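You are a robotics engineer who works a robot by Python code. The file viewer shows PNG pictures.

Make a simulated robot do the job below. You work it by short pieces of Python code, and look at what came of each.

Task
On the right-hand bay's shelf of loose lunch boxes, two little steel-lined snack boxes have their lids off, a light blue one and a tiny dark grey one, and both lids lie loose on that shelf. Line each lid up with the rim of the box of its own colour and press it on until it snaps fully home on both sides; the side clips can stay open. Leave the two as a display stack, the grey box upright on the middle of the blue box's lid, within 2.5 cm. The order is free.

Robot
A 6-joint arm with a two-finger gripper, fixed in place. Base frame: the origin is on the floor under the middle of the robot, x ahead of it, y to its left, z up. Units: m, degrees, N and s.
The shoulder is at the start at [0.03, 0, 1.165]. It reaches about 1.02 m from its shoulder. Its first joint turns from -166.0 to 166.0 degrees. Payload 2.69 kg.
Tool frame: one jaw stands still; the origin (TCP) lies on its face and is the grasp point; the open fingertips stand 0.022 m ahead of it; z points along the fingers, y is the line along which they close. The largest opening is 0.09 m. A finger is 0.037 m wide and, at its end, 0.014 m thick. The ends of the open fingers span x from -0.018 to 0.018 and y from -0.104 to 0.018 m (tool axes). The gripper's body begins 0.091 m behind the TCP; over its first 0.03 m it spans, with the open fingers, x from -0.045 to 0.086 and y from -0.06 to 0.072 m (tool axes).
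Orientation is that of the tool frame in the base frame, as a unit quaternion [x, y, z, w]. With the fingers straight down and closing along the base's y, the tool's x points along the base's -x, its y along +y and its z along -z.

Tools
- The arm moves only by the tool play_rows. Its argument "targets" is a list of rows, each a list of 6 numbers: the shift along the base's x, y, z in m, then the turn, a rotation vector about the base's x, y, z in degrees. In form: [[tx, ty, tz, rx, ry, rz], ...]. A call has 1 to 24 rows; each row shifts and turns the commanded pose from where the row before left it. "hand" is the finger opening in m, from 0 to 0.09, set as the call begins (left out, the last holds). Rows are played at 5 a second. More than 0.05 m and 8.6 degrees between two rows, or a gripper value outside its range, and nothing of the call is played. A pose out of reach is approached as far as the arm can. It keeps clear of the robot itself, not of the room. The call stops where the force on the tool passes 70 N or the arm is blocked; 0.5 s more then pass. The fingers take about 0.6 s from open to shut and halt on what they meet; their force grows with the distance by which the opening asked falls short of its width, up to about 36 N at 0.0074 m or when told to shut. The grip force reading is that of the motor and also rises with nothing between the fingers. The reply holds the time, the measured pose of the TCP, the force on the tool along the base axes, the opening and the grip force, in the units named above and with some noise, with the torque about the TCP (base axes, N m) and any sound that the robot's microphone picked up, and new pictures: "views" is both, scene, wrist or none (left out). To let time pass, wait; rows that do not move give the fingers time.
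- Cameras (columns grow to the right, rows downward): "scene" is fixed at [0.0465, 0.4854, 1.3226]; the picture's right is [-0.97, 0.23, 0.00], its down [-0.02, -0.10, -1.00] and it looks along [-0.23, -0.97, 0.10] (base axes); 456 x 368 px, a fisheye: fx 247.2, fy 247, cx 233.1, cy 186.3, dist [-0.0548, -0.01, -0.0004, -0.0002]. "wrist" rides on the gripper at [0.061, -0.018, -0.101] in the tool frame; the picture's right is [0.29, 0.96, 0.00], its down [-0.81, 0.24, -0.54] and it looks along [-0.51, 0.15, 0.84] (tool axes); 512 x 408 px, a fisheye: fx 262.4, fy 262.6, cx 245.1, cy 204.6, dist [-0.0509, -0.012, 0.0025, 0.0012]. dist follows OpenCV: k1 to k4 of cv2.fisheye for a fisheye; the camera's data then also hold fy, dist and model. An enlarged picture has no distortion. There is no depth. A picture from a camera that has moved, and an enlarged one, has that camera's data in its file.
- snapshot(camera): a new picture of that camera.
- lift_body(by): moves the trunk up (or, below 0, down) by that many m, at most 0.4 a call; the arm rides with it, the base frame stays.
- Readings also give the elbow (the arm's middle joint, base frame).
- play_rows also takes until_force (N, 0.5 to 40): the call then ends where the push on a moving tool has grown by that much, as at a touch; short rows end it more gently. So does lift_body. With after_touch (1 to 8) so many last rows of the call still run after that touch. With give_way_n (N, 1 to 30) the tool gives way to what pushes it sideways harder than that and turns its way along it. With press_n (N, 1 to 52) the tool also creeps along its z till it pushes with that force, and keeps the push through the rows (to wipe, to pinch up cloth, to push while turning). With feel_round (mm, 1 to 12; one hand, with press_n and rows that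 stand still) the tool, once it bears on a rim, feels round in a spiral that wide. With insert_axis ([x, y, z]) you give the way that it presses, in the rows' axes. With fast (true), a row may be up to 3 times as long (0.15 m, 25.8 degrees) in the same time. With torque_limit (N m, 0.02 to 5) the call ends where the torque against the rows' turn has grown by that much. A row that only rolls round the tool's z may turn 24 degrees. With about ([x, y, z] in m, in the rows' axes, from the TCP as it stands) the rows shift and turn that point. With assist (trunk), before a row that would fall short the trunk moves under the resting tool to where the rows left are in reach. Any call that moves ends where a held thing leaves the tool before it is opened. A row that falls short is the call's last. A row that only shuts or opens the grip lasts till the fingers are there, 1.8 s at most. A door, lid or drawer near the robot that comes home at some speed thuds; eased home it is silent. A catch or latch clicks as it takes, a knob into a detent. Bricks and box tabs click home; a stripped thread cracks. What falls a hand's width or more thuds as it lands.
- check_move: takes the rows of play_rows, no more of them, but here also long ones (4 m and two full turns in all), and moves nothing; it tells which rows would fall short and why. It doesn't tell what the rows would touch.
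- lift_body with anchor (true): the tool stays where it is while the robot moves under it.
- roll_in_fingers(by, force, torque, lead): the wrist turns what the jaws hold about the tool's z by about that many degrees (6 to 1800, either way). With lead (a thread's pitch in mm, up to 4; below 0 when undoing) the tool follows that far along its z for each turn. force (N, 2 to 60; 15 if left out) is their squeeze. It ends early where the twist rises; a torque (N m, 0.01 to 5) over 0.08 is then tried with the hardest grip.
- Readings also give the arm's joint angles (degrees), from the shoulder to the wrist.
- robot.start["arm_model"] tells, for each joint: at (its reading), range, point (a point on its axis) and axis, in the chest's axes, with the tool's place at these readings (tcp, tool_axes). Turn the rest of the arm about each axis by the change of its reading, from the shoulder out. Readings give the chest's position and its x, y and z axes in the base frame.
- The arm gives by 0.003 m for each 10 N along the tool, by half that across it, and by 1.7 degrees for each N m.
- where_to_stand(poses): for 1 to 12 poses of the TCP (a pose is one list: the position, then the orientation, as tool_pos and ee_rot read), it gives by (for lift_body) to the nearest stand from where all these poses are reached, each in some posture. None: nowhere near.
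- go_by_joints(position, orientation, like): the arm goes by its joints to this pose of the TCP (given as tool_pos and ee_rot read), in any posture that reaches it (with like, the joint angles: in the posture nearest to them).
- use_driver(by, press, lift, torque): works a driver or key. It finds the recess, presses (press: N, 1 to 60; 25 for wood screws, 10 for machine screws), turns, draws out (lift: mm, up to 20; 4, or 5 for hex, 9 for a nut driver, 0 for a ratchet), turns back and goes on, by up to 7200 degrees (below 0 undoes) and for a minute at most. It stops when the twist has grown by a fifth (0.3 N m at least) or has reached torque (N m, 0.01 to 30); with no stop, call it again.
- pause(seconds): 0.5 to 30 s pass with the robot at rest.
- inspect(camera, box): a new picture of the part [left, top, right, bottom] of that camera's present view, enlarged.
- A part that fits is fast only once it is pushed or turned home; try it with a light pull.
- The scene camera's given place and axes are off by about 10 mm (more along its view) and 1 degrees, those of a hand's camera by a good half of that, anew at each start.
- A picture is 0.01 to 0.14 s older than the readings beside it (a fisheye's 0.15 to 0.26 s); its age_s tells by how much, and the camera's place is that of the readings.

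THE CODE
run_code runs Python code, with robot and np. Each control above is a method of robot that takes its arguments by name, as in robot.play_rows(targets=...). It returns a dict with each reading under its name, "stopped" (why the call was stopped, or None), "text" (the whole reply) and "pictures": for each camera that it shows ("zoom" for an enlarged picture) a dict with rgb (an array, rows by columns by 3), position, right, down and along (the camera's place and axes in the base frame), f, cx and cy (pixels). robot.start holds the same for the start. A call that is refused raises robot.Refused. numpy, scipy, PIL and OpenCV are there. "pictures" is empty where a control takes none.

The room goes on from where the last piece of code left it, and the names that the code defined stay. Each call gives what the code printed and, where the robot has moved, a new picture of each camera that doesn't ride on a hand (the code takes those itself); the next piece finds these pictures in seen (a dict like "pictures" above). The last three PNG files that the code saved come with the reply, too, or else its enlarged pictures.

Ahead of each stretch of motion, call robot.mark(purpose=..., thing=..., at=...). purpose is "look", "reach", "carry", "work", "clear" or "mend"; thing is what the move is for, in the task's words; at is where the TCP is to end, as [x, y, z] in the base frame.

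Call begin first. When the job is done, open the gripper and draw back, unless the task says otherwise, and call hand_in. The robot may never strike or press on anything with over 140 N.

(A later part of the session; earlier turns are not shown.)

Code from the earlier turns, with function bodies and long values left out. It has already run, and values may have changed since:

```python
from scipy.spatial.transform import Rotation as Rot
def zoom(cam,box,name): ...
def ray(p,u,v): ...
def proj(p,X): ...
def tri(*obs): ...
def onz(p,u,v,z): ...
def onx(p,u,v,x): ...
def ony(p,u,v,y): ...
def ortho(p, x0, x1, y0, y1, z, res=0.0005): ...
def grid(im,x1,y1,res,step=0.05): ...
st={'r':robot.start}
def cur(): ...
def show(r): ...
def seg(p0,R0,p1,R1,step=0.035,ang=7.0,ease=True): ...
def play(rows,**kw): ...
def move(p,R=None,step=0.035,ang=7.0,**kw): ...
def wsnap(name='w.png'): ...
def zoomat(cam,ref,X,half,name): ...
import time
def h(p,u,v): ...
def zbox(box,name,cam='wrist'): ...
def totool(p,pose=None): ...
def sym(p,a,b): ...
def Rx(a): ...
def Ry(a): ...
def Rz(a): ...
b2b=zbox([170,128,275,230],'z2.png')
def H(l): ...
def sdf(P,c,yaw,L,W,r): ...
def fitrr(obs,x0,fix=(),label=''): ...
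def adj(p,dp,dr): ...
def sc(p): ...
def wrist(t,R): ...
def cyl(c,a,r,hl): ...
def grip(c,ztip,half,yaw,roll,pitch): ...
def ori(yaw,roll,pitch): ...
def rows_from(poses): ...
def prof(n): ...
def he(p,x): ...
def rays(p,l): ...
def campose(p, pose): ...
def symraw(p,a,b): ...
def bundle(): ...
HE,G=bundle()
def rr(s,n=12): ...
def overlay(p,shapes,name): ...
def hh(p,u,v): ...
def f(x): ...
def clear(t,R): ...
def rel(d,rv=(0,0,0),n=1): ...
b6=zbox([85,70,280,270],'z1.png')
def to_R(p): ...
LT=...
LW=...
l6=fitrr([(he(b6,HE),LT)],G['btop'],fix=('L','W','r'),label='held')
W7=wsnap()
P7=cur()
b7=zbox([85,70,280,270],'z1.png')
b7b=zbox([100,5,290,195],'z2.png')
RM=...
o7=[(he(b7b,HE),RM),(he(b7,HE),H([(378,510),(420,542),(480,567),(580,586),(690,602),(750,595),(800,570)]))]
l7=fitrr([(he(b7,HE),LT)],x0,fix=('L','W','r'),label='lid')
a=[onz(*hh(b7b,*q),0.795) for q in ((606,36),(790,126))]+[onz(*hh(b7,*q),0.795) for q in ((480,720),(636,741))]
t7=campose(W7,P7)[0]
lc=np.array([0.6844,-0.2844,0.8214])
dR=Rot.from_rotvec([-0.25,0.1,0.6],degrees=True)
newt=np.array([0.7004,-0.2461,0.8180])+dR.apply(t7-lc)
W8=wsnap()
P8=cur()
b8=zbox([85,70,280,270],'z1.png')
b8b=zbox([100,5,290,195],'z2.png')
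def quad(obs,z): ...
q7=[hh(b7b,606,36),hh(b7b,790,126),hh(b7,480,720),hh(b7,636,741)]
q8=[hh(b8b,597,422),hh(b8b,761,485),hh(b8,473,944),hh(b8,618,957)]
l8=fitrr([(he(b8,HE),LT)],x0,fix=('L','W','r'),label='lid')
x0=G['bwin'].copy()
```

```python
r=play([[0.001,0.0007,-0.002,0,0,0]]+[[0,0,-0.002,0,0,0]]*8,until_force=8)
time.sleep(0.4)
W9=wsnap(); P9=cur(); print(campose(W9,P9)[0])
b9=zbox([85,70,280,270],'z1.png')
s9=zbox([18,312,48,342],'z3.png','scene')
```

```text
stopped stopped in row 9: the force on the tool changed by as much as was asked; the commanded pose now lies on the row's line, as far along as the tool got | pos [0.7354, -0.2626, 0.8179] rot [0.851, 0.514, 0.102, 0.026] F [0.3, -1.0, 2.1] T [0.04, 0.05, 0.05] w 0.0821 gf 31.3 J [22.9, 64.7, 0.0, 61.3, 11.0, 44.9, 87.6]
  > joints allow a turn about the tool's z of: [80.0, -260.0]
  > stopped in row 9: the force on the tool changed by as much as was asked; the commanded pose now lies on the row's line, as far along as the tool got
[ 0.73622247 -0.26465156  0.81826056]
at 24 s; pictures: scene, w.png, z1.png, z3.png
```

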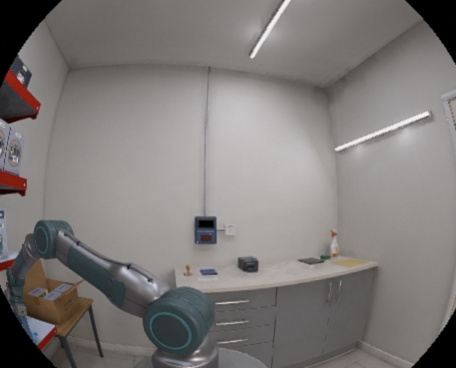

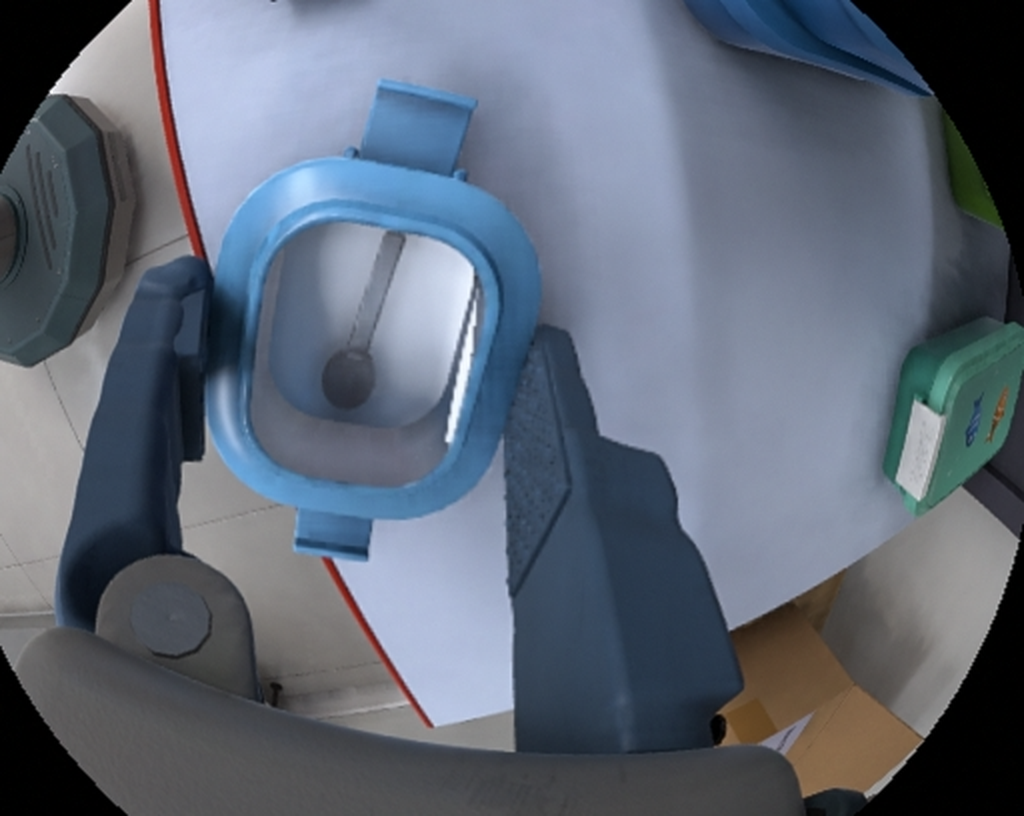

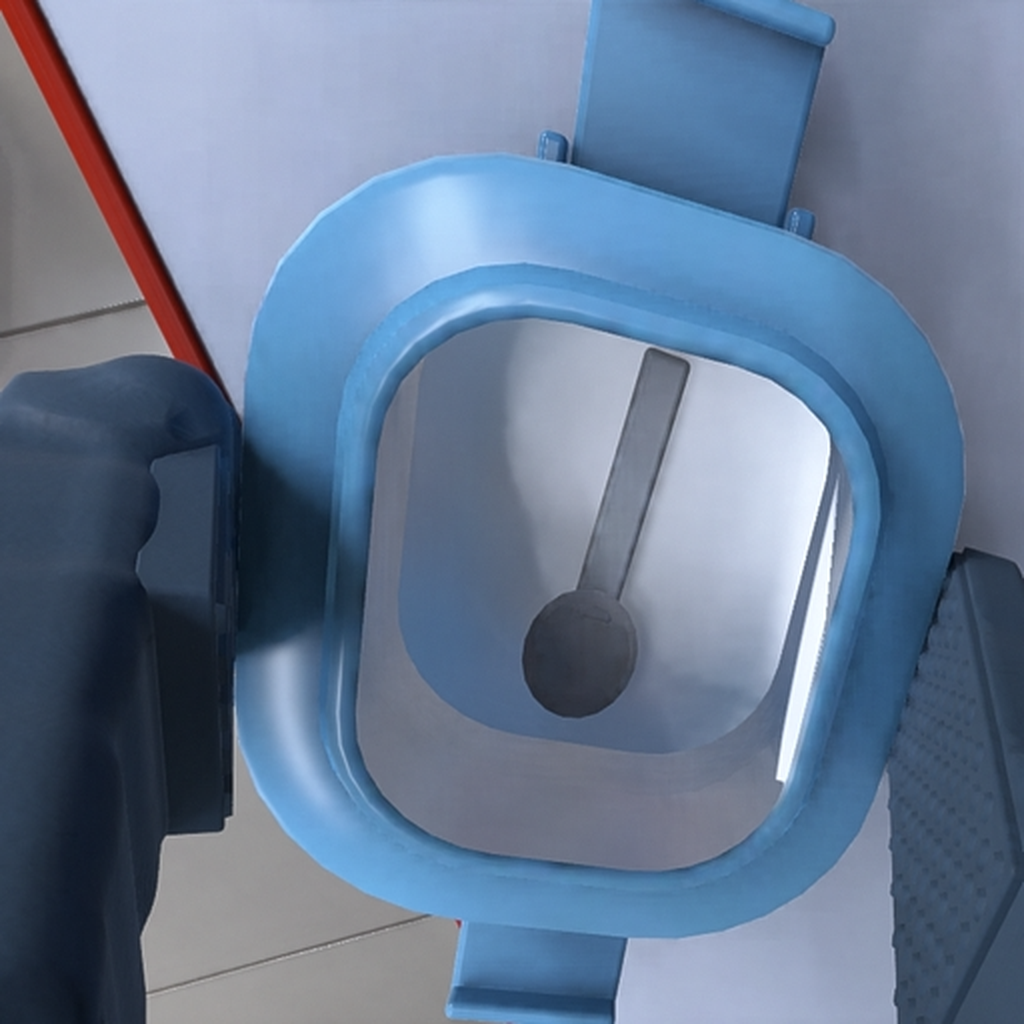

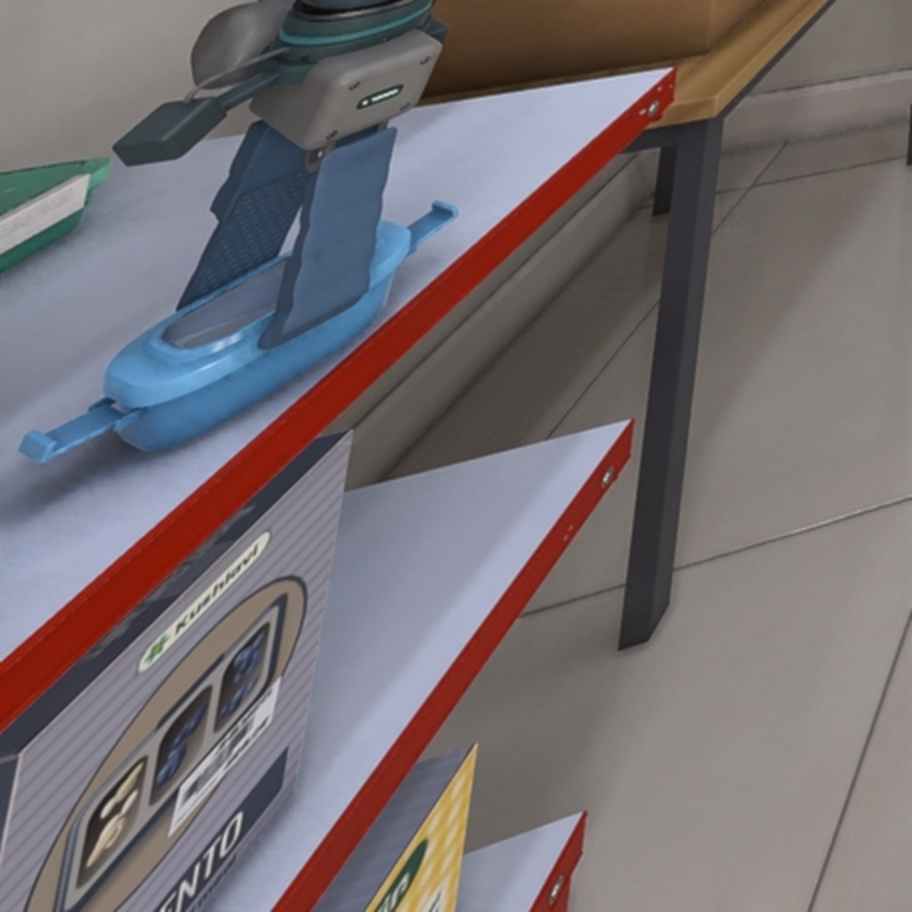

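```python
robot.mark(purpose='work',thing='light blue lid',at=[0.7354,-0.2626,0.815])
ax=Rz(-117.3).apply([1,0,0])
def press_rows(dF,ax,lever,n): return rel([0,0,-0.0003*dF],ax*1.7*lever*dF,n)
r=play(press_rows(24,ax,0.038,6)+[[0]*6]*3,hand=0.072)
b10=zbox([85,70,280,270],'z1.png')
s10=zbox([18,312,48,342],'z3.png','scene')
```

```text
stopped None | pos [0.7347, -0.2628, 0.8187] rot [0.851, 0.514, 0.104, 0.029] F [-0.6, -0.6, 16.7] T [0.52, 1.11, 0.03] w 0.0821 gf 32.0 J [22.9, 64.7, 0.0, 61.6, 11.1, 44.4, 87.5]
  > mean force: [-1.19, -0.06, 16.47]
  > joints allow a turn about the tool's z of: [80.0, -260.0]
  > heard: snap
at 26 s; pictures: scene, z1.png, z3.png
```

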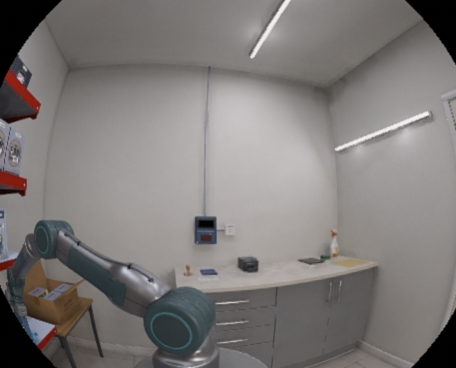

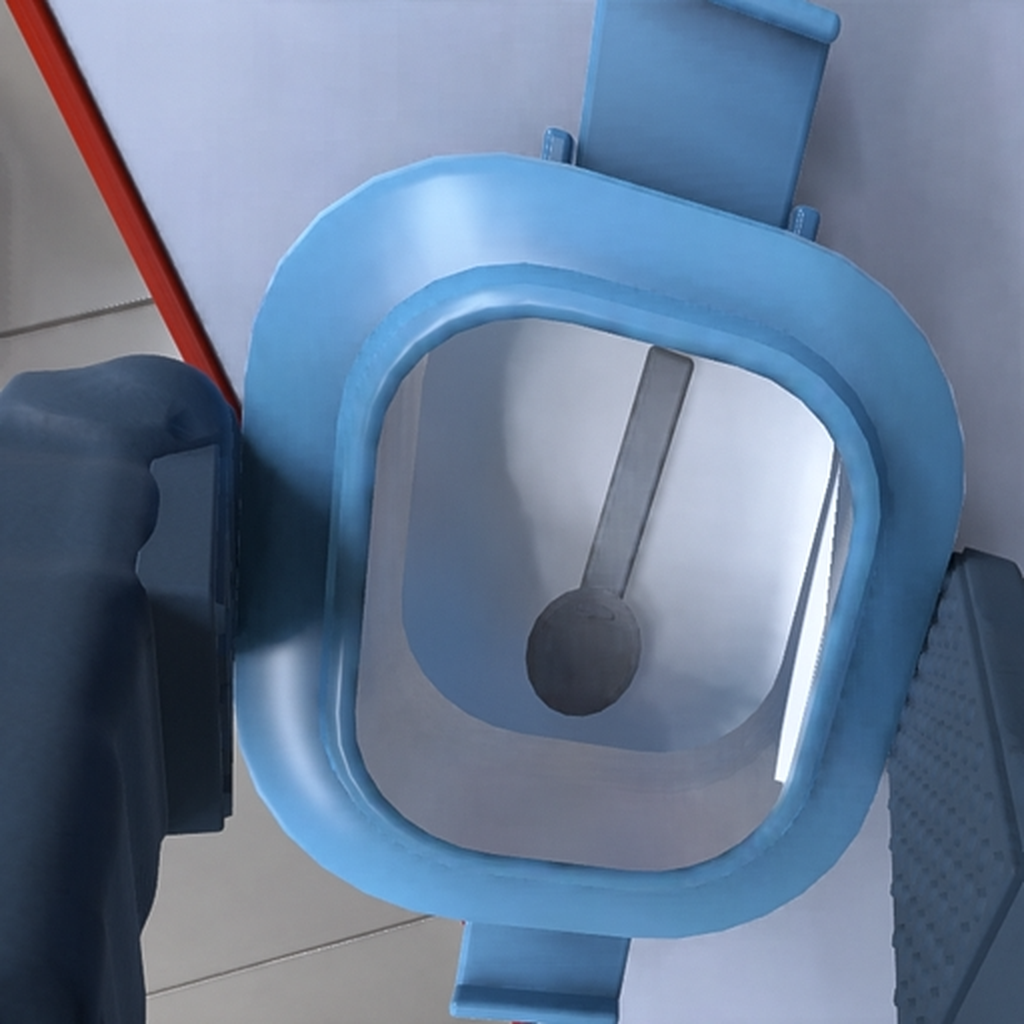

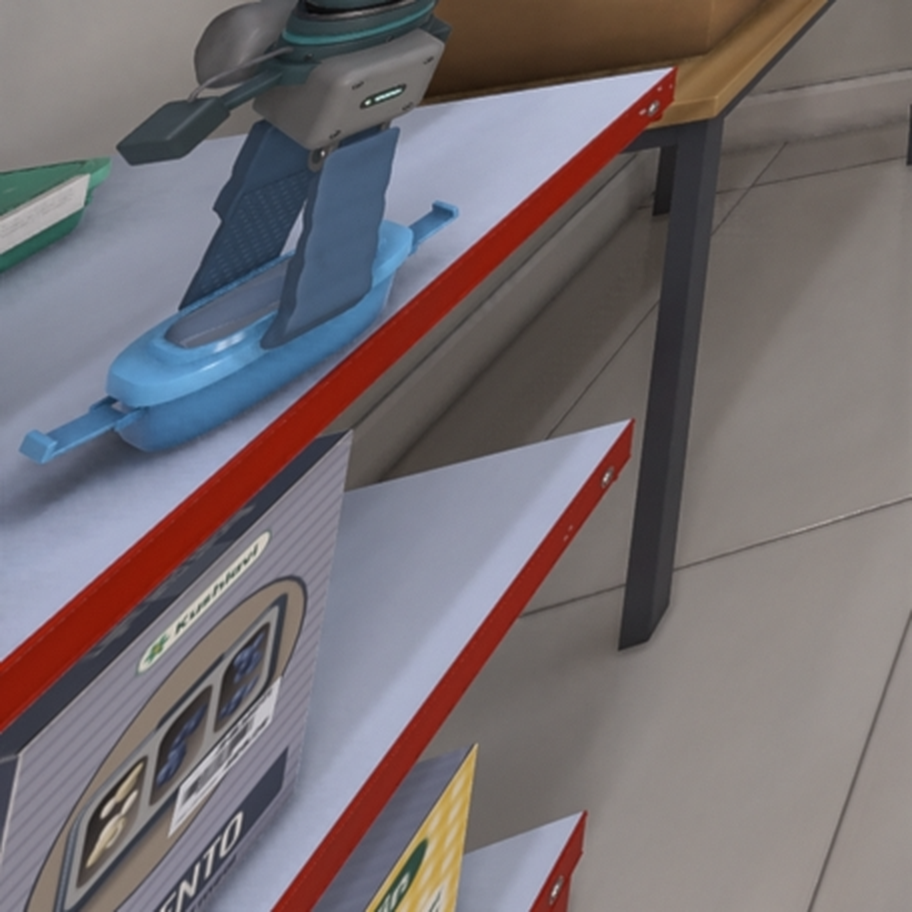

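```python
r=play(rel([0,0,-0.005],-ax*0.7,5)+[[0]*6]*3)
b10=zbox([85,70,280,270],'z1.png')
s10=zbox([18,312,48,342],'z3.png','scene')
```

```text
stopped None | pos [0.7352, -0.263, 0.8182] rot [0.851, 0.514, 0.102, 0.026] F [-2.9, 1.8, 24.7] T [0.22, 0.83, 0.05] w 0.0821 gf 32.0 J [22.9, 65.4, 0.0, 60.3, 10.9, 45.5, 87.8]
  > mean force: [-3.61, 1.36, 24.96]
  > joints allow a turn about the tool's z of: [80.0, -260.0]
at 28 s; pictures: scene, z1.png, z3.png
```

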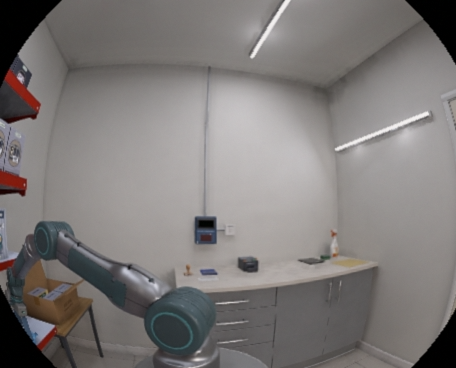

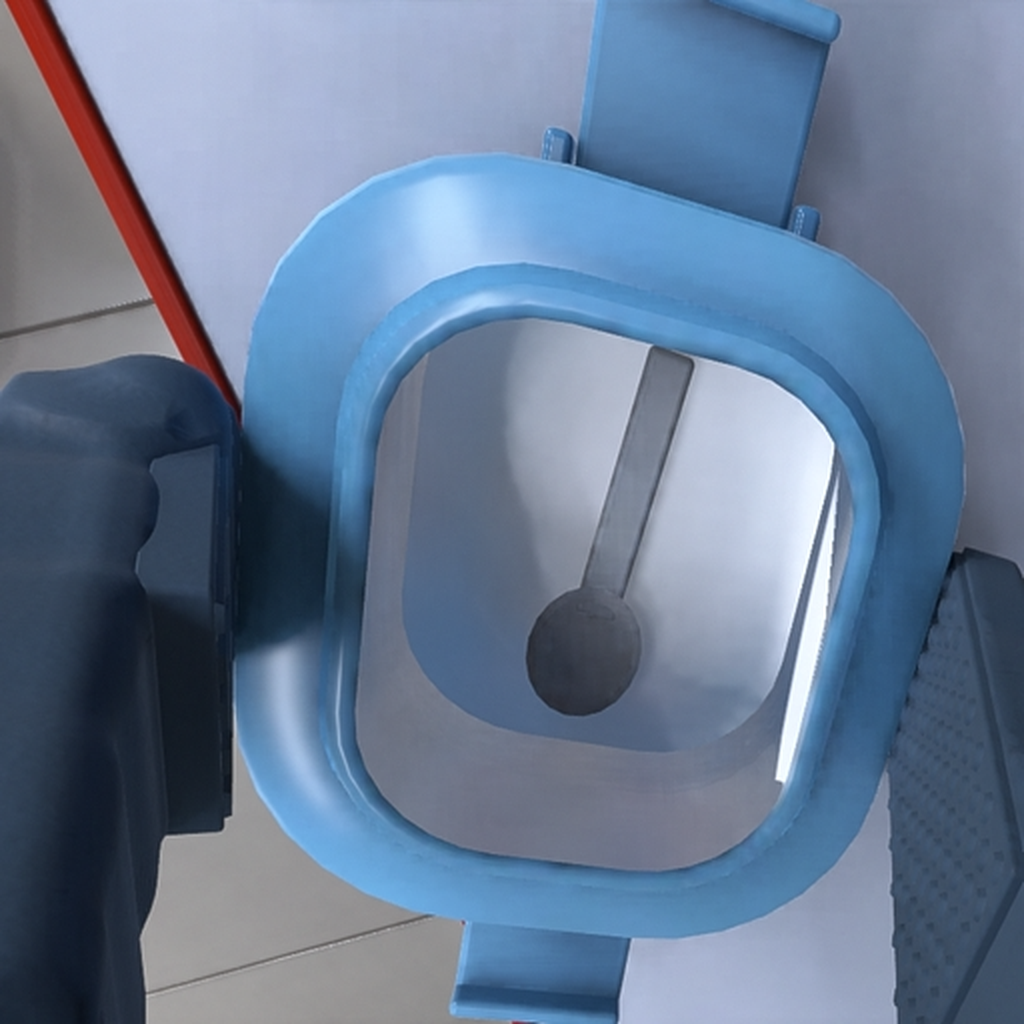

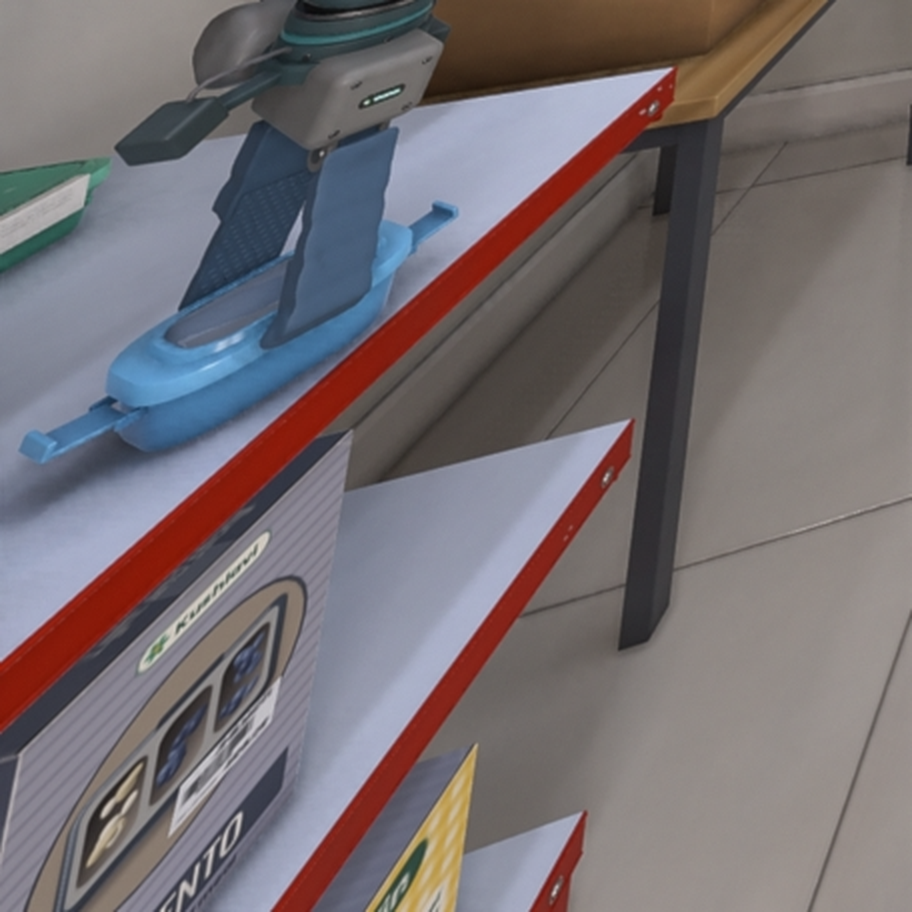

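```python
ay=Rz(-117.3).apply([0,1,0])
r=play(rel([-0.001,0.0005,-0.008],ax*0.35-ay*(-0.2),6)+[[0]*6]*3)
b11=zbox([85,70,280,270],'z1.png')
s11=zbox([18,312,48,342],'z3.png','scene')
print(np.abs(b11['rgb'].astype(int)-b10['rgb']).mean())
```

```text
stopped None | pos [0.7346, -0.2625, 0.8173] rot [0.852, 0.513, 0.099, 0.024] F [0.7, 1.7, 37.0] T [0.46, 1.49, 0.02] w 0.0821 gf 32.1 J [22.9, 65.8, 0.0, 59.7, 10.7, 46.0, 88.1]
  > mean force: [0.81, 0.93, 37.2]
  > joints allow a turn about the tool's z of: [80.0, -260.0]
2.5691401163736978
at 30 s; pictures: scene, z1.png, z3.png
```

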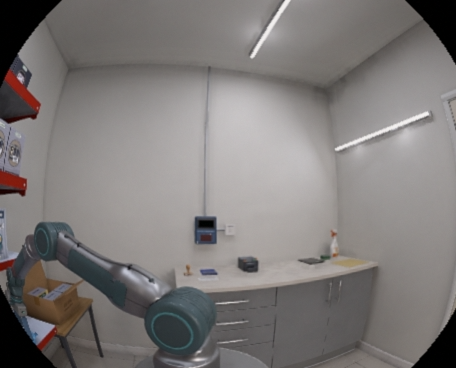

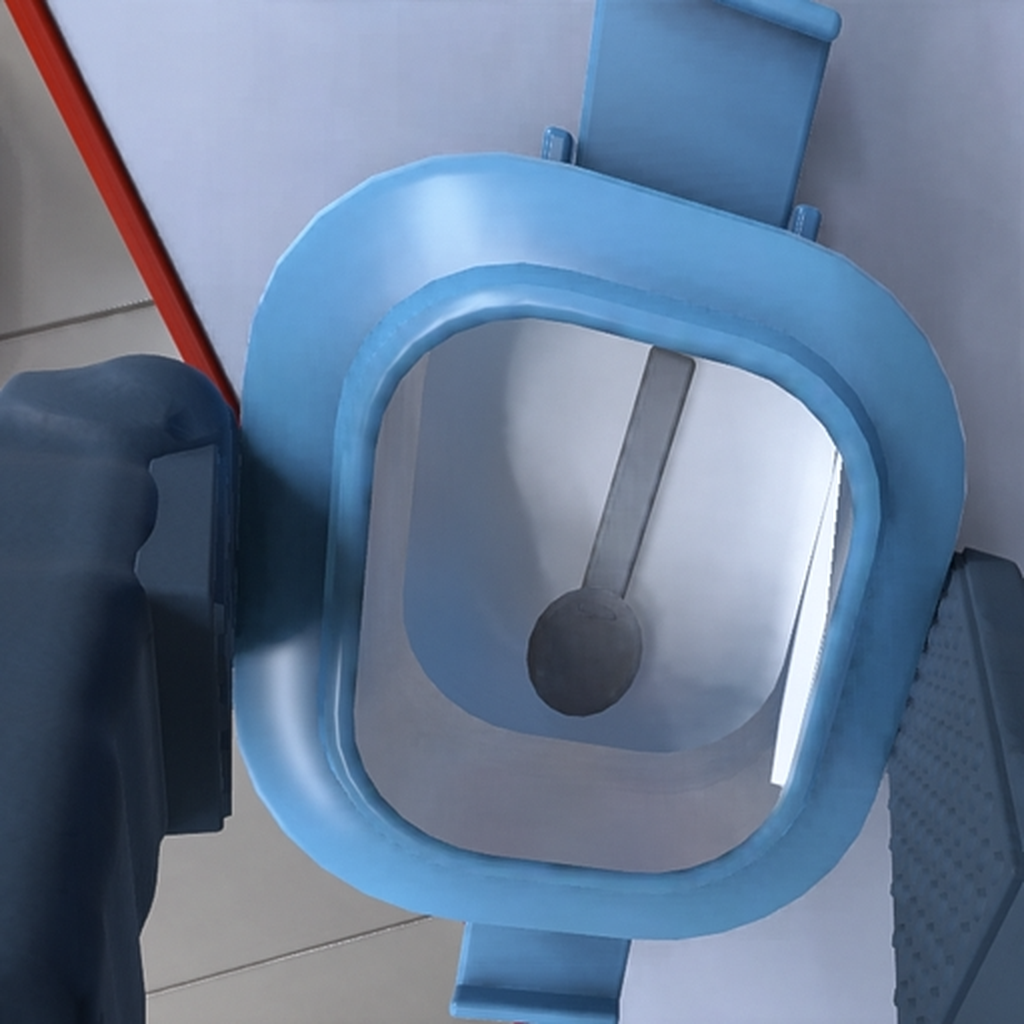

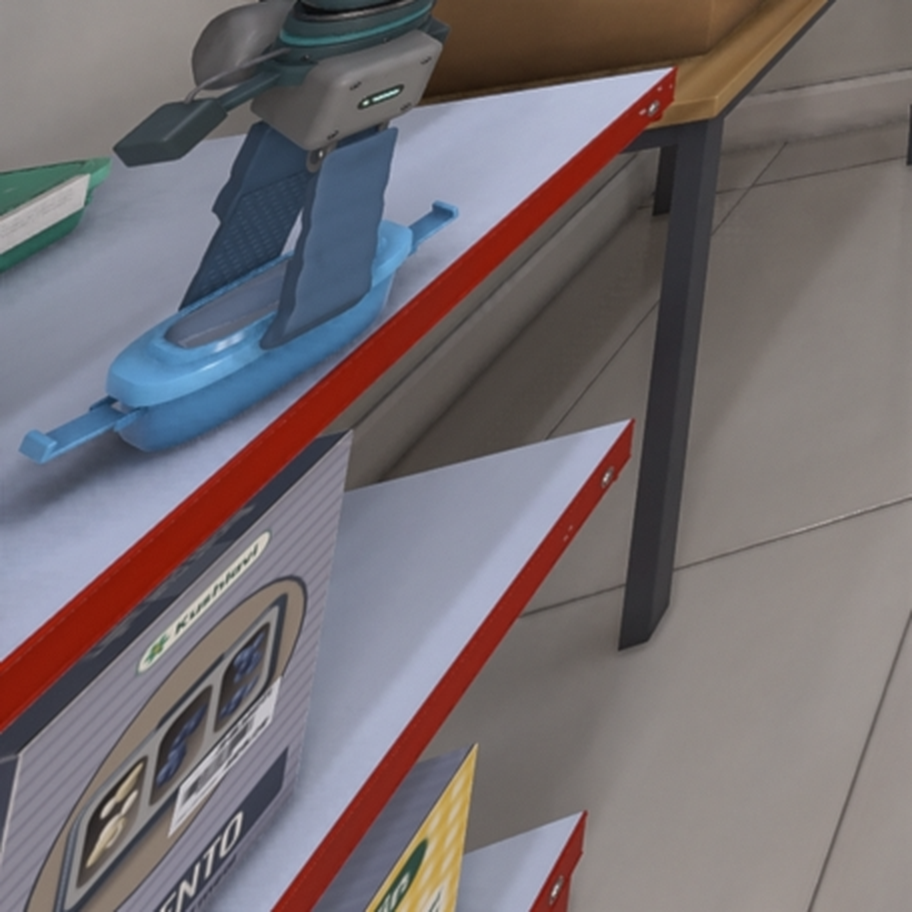

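```python
robot.mark(purpose='work',thing='light blue lid',at=[0.7354,-0.2626,0.825])
r=play(rel([0.0005,-0.0005,0.0202],-ax*1.2-ay*0.2,4)+rel([0,0,0.007],n=3)+[[0]*6]*3)
b12=zbox([85,70,280,270],'z1.png')
s12=zbox([22,322,42,340],'z3.png','scene')
```

```text
stopped None | pos [0.7349, -0.2628, 0.8231] rot [0.851, 0.513, 0.104, 0.028] F [1.1, 0.5, 0.1] T [0.0, -0.03, -0.02] w 0.0821 gf 31.5 J [23.0, 63.8, 0.0, 62.3, 11.2, 44.6, 87.6]
  > mean force: [0.19, -0.07, -0.5]
  > joints allow a turn about the tool's z of: [80.0, -260.0]
  > heard: pop
at 32 s; pictures: scene, z1.png, z3.png
```

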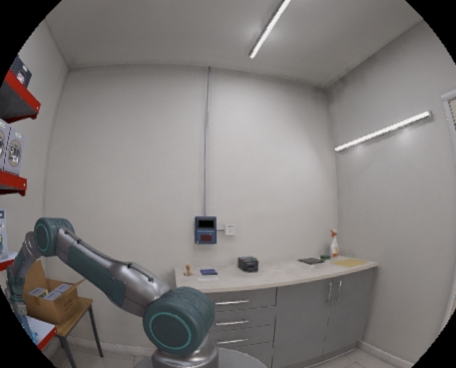

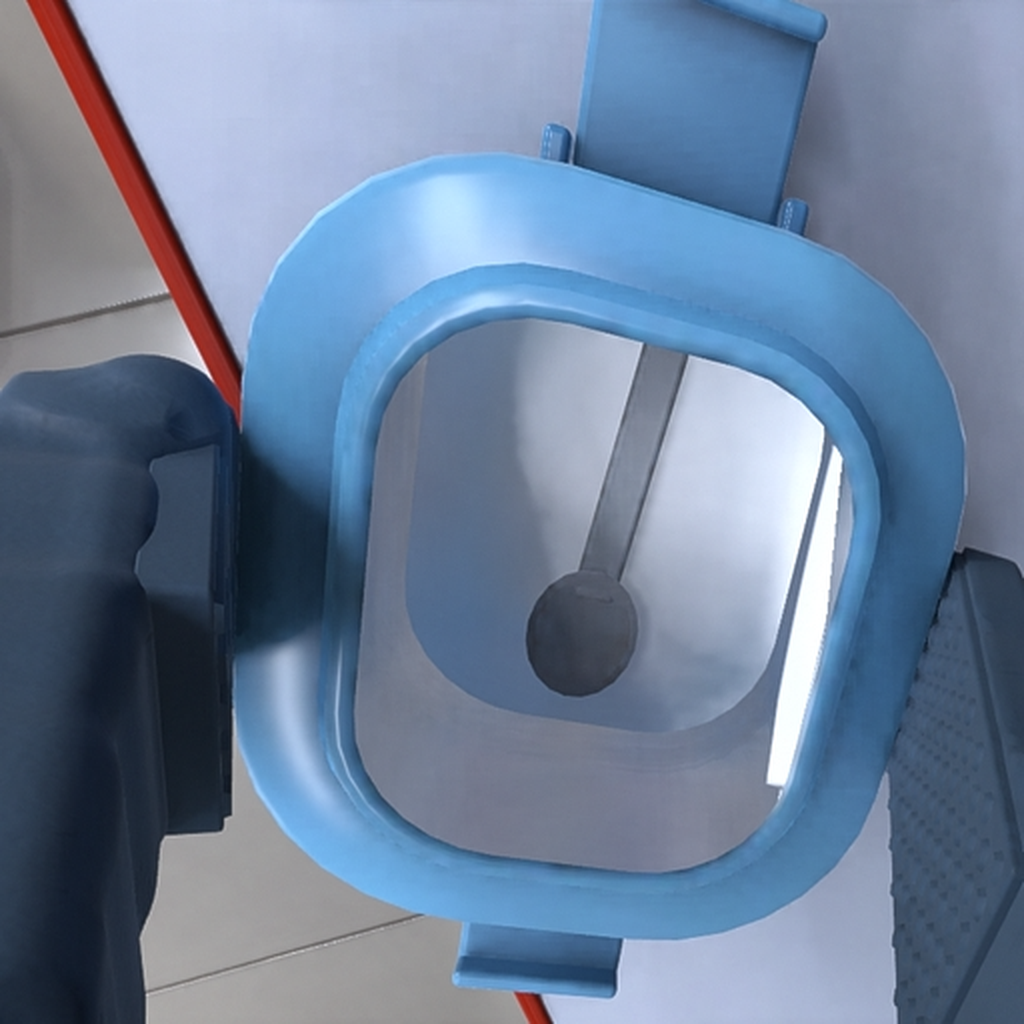

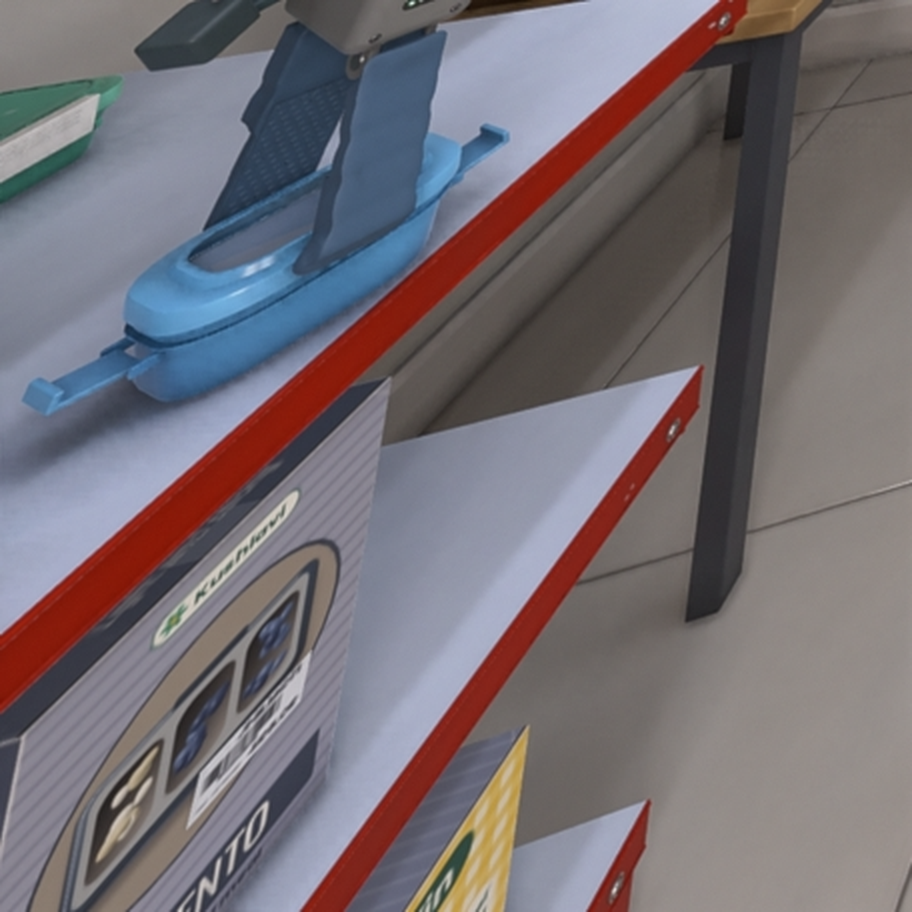

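```python
robot.mark(purpose='mend',thing='light blue lid',at=[0.735,-0.2628,0.841])
r=play(rel([0,0,0.018],n=3)+[[0]*6]*2)
W13=wsnap(); P13=cur()
b13=zbox([85,70,280,270],'z1.png')
b13b=zbox([100,5,290,195],'z2.png')
s13=zbox([22,322,42,340],'z3.png','scene')
```

```text
stopped None | pos [0.734, -0.2641, 0.8421] rot [0.852, 0.512, 0.104, 0.028] F [0.0, 0.2, -0.7] T [0.03, 0.02, 0.06] w 0.0821 gf 32.0 J [23.0, 62.2, 0.0, 62.5, 10.9, 45.9, 88.0]
  > mean force: [0.26, 0.3, 0.03]
  > joints allow a turn about the tool's z of: [80.0, -260.0]
at 33 s; pictures: scene, z1.png, z2.png, z3.png
```

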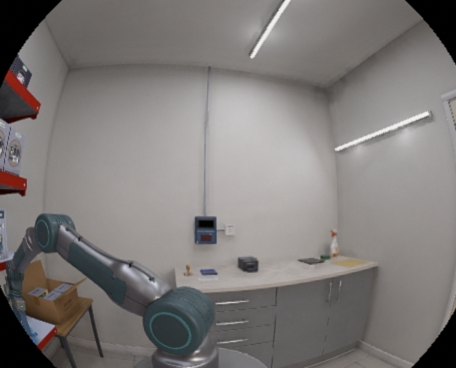

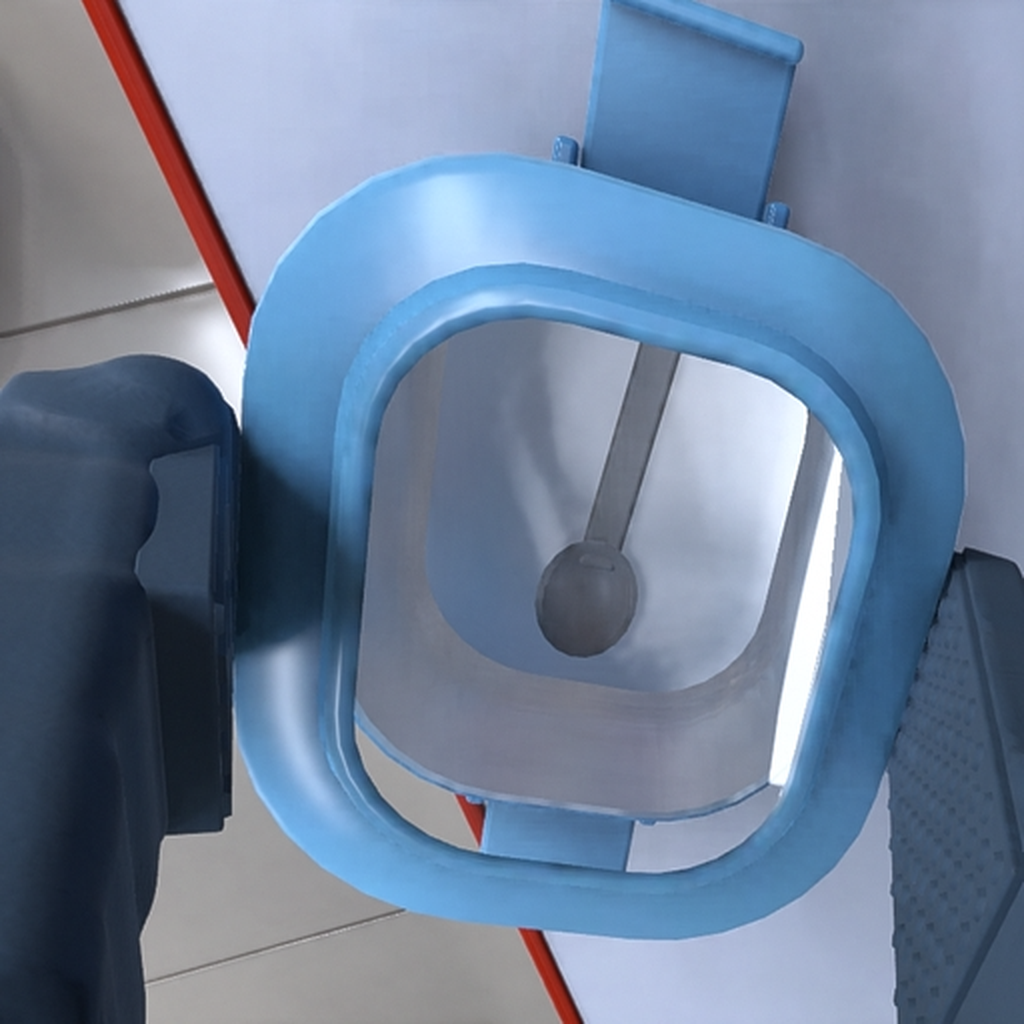

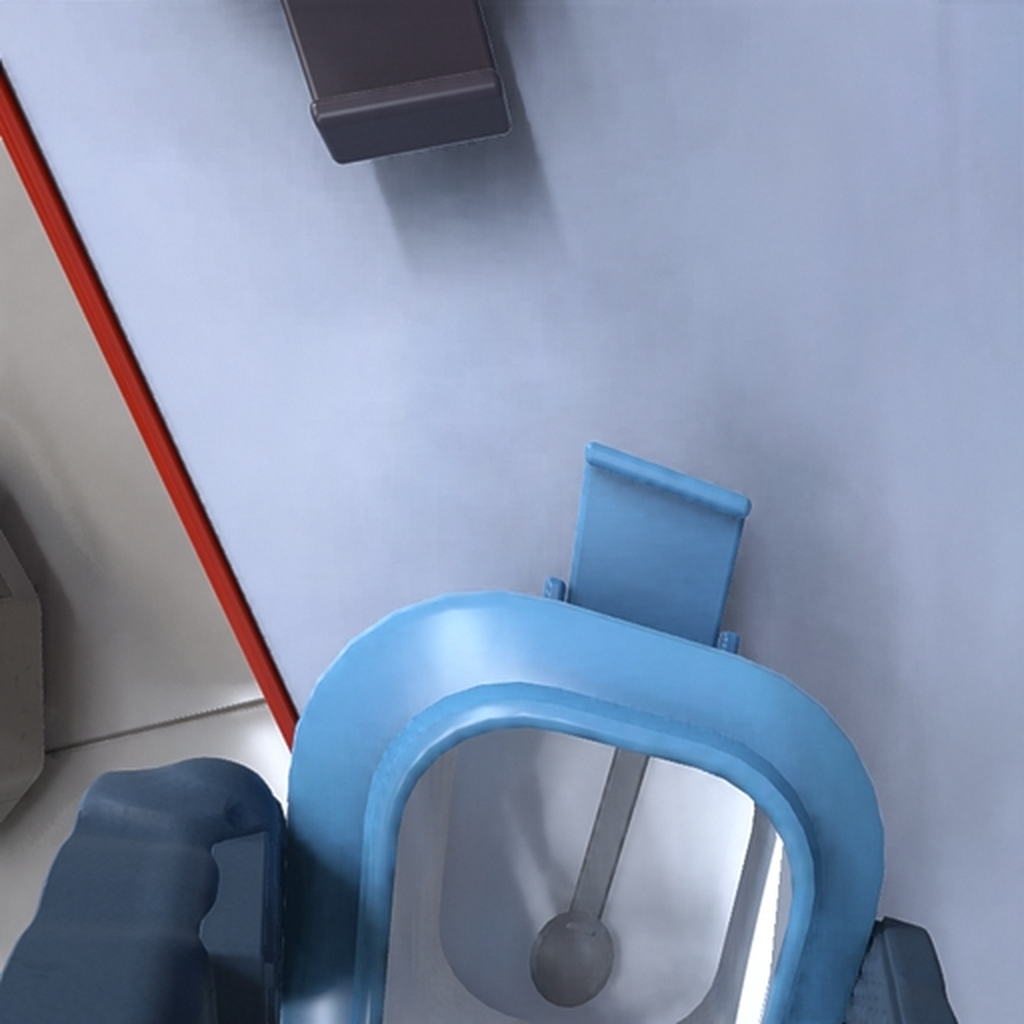

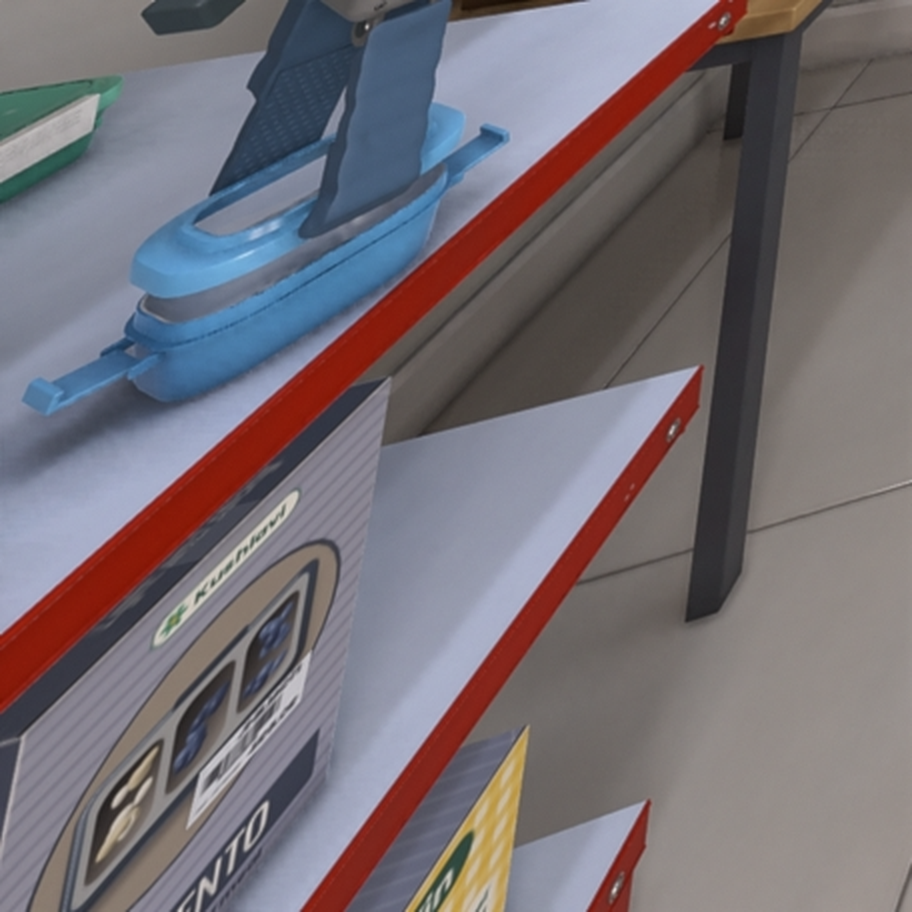

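```python
robot.mark(purpose='work',thing='light blue lid',at=[0.735,-0.2628,0.817])
r=play(rel([0,0.0003,-0.012],n=2)+[[0,0,-0.003,0,0,0]]*3+[[0,0,-0.002,0,0,0]]*5,until_force=6)
time.sleep(0.4)
b14=zbox([85,70,280,270],'z1.png')
s14=zbox([22,322,42,340],'z3.png','scene')
```

```text
stopped stopped in row 10: the force on the tool changed by as much as was asked; the commanded pose now lies on the row's line, as far along as the tool got | pos [0.735, -0.2616, 0.8176] rot [0.851, 0.514, 0.102, 0.025] F [0.2, -0.1, 0.7] T [0.02, 0.08, 0.02] w 0.0821 gf 31.9 J [22.9, 64.5, 0.0, 61.8, 11.0, 44.6, 87.7]
  > joints allow a turn about the tool's z of: [80.0, -260.0]
  > stopped in row 10: the force on the tool changed by as much as was asked; the commanded pose now lies on the row's line, as far along as the tool got
at 36 s; pictures: scene, z1.png, z3.png
```

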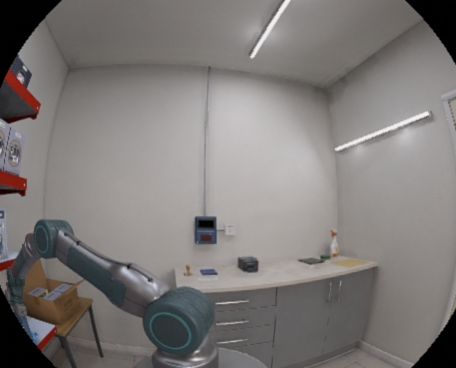

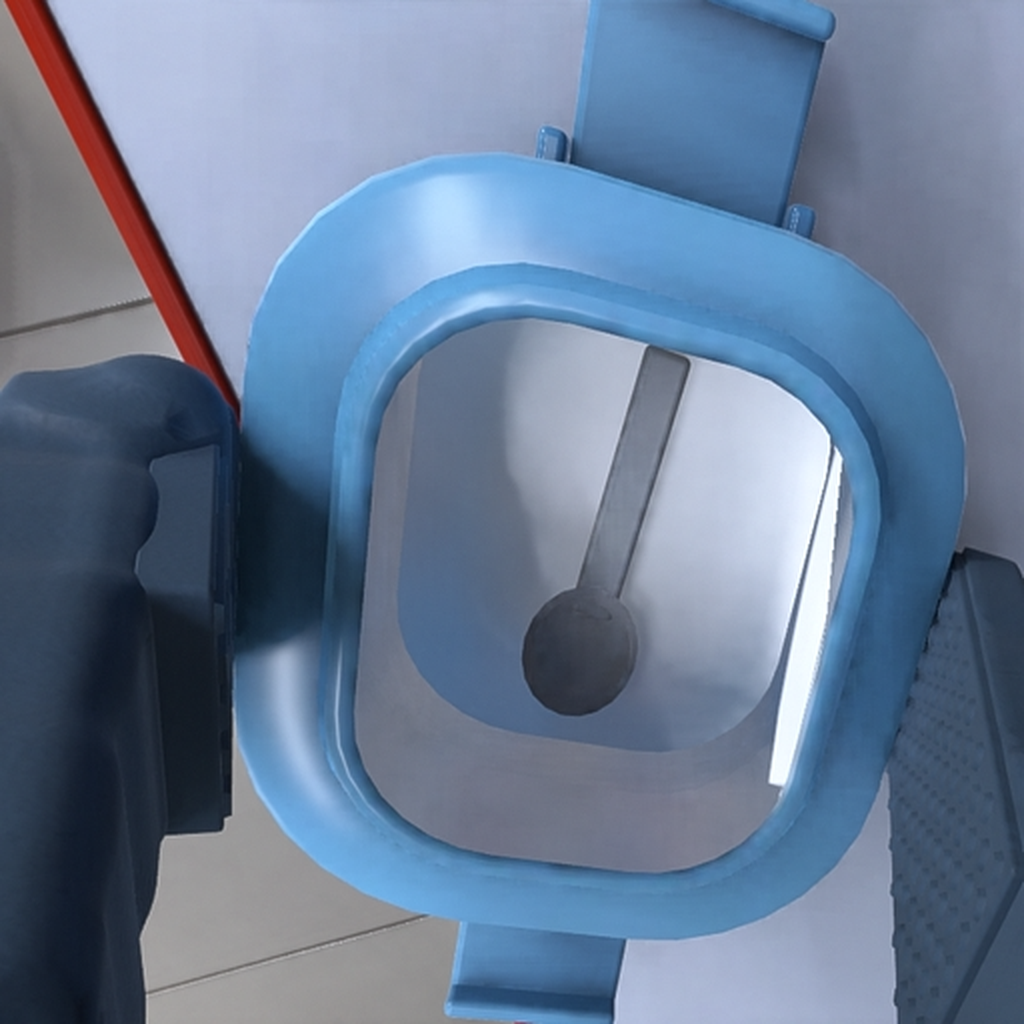

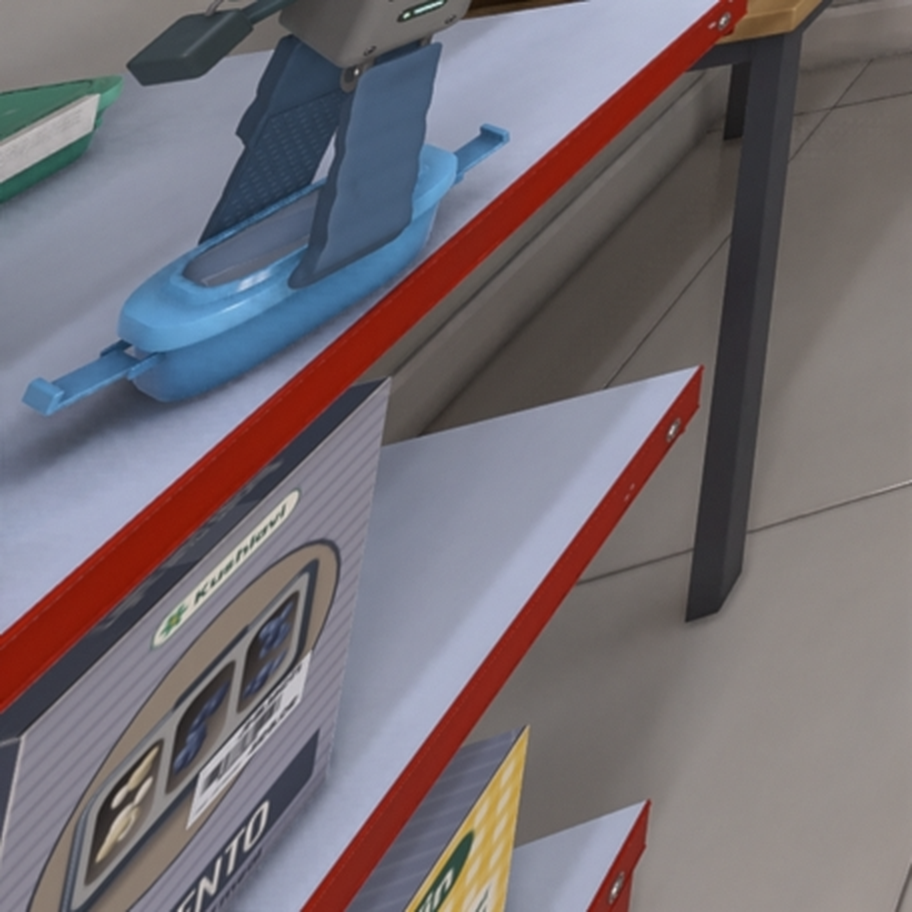

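```python
def cop(r):
    Fv=np.array(r.get('mean force',r['contact_force']));T=np.array(r['wrist_torque']);dz=-0.016
    d=np.array([(dz*Fv[0]-T[1])/Fv[2],(T[0]+dz*Fv[1])/Fv[2],0]); print('   CoP along ax %.4f ay %.4f'%(d@ax,d@ay))
r=play(rel(np.array([0,0,-0.011])-0.0007*ay,ax*0.65,6)+[[0]*6]*3); cop(r)
b15=zbox([85,70,280,270],'z1.png')
r=play(rel(np.array([0,0,-0.010])-0.0003*ay,ax*0.55,5)+[[0]*6]*3); cop(r)
b16=zbox([85,70,280,270],'z2.png')
```

```text
stopped None | pos [0.7347, -0.2614, 0.8174] rot [0.852, 0.514, 0.101, 0.024] F [-1.0, 0.4, 20.7] T [0.22, 0.79, 0.01] w 0.0821 gf 32.2 J [22.9, 65.1, 0.0, 60.8, 10.9, 45.3, 87.9]
  > mean force: [-0.98, 0.23, 20.73]
  > joints allow a turn about the tool's z of: [80.0, -260.0]
  > heard: snap
   CoP along ax 0.0079 ay -0.0380
stopped None | pos [0.7331, -0.2633, 0.8165] rot [0.852, 0.513, 0.101, 0.024] F [-0.4, 1.7, 37.0] T [0.46, 1.53, 0.07] w 0.0821 gf 32.4 J [22.9, 65.7, 0.0, 59.9, 10.7, 46.0, 88.2]
  > mean force: [-1.24, 1.83, 36.87]
  > joints allow a turn about the tool's z of: [80.0, -260.0]
   CoP along ax 0.0084 ay -0.0418
at 39 s; pictures: scene, z1.png, z2.png
```

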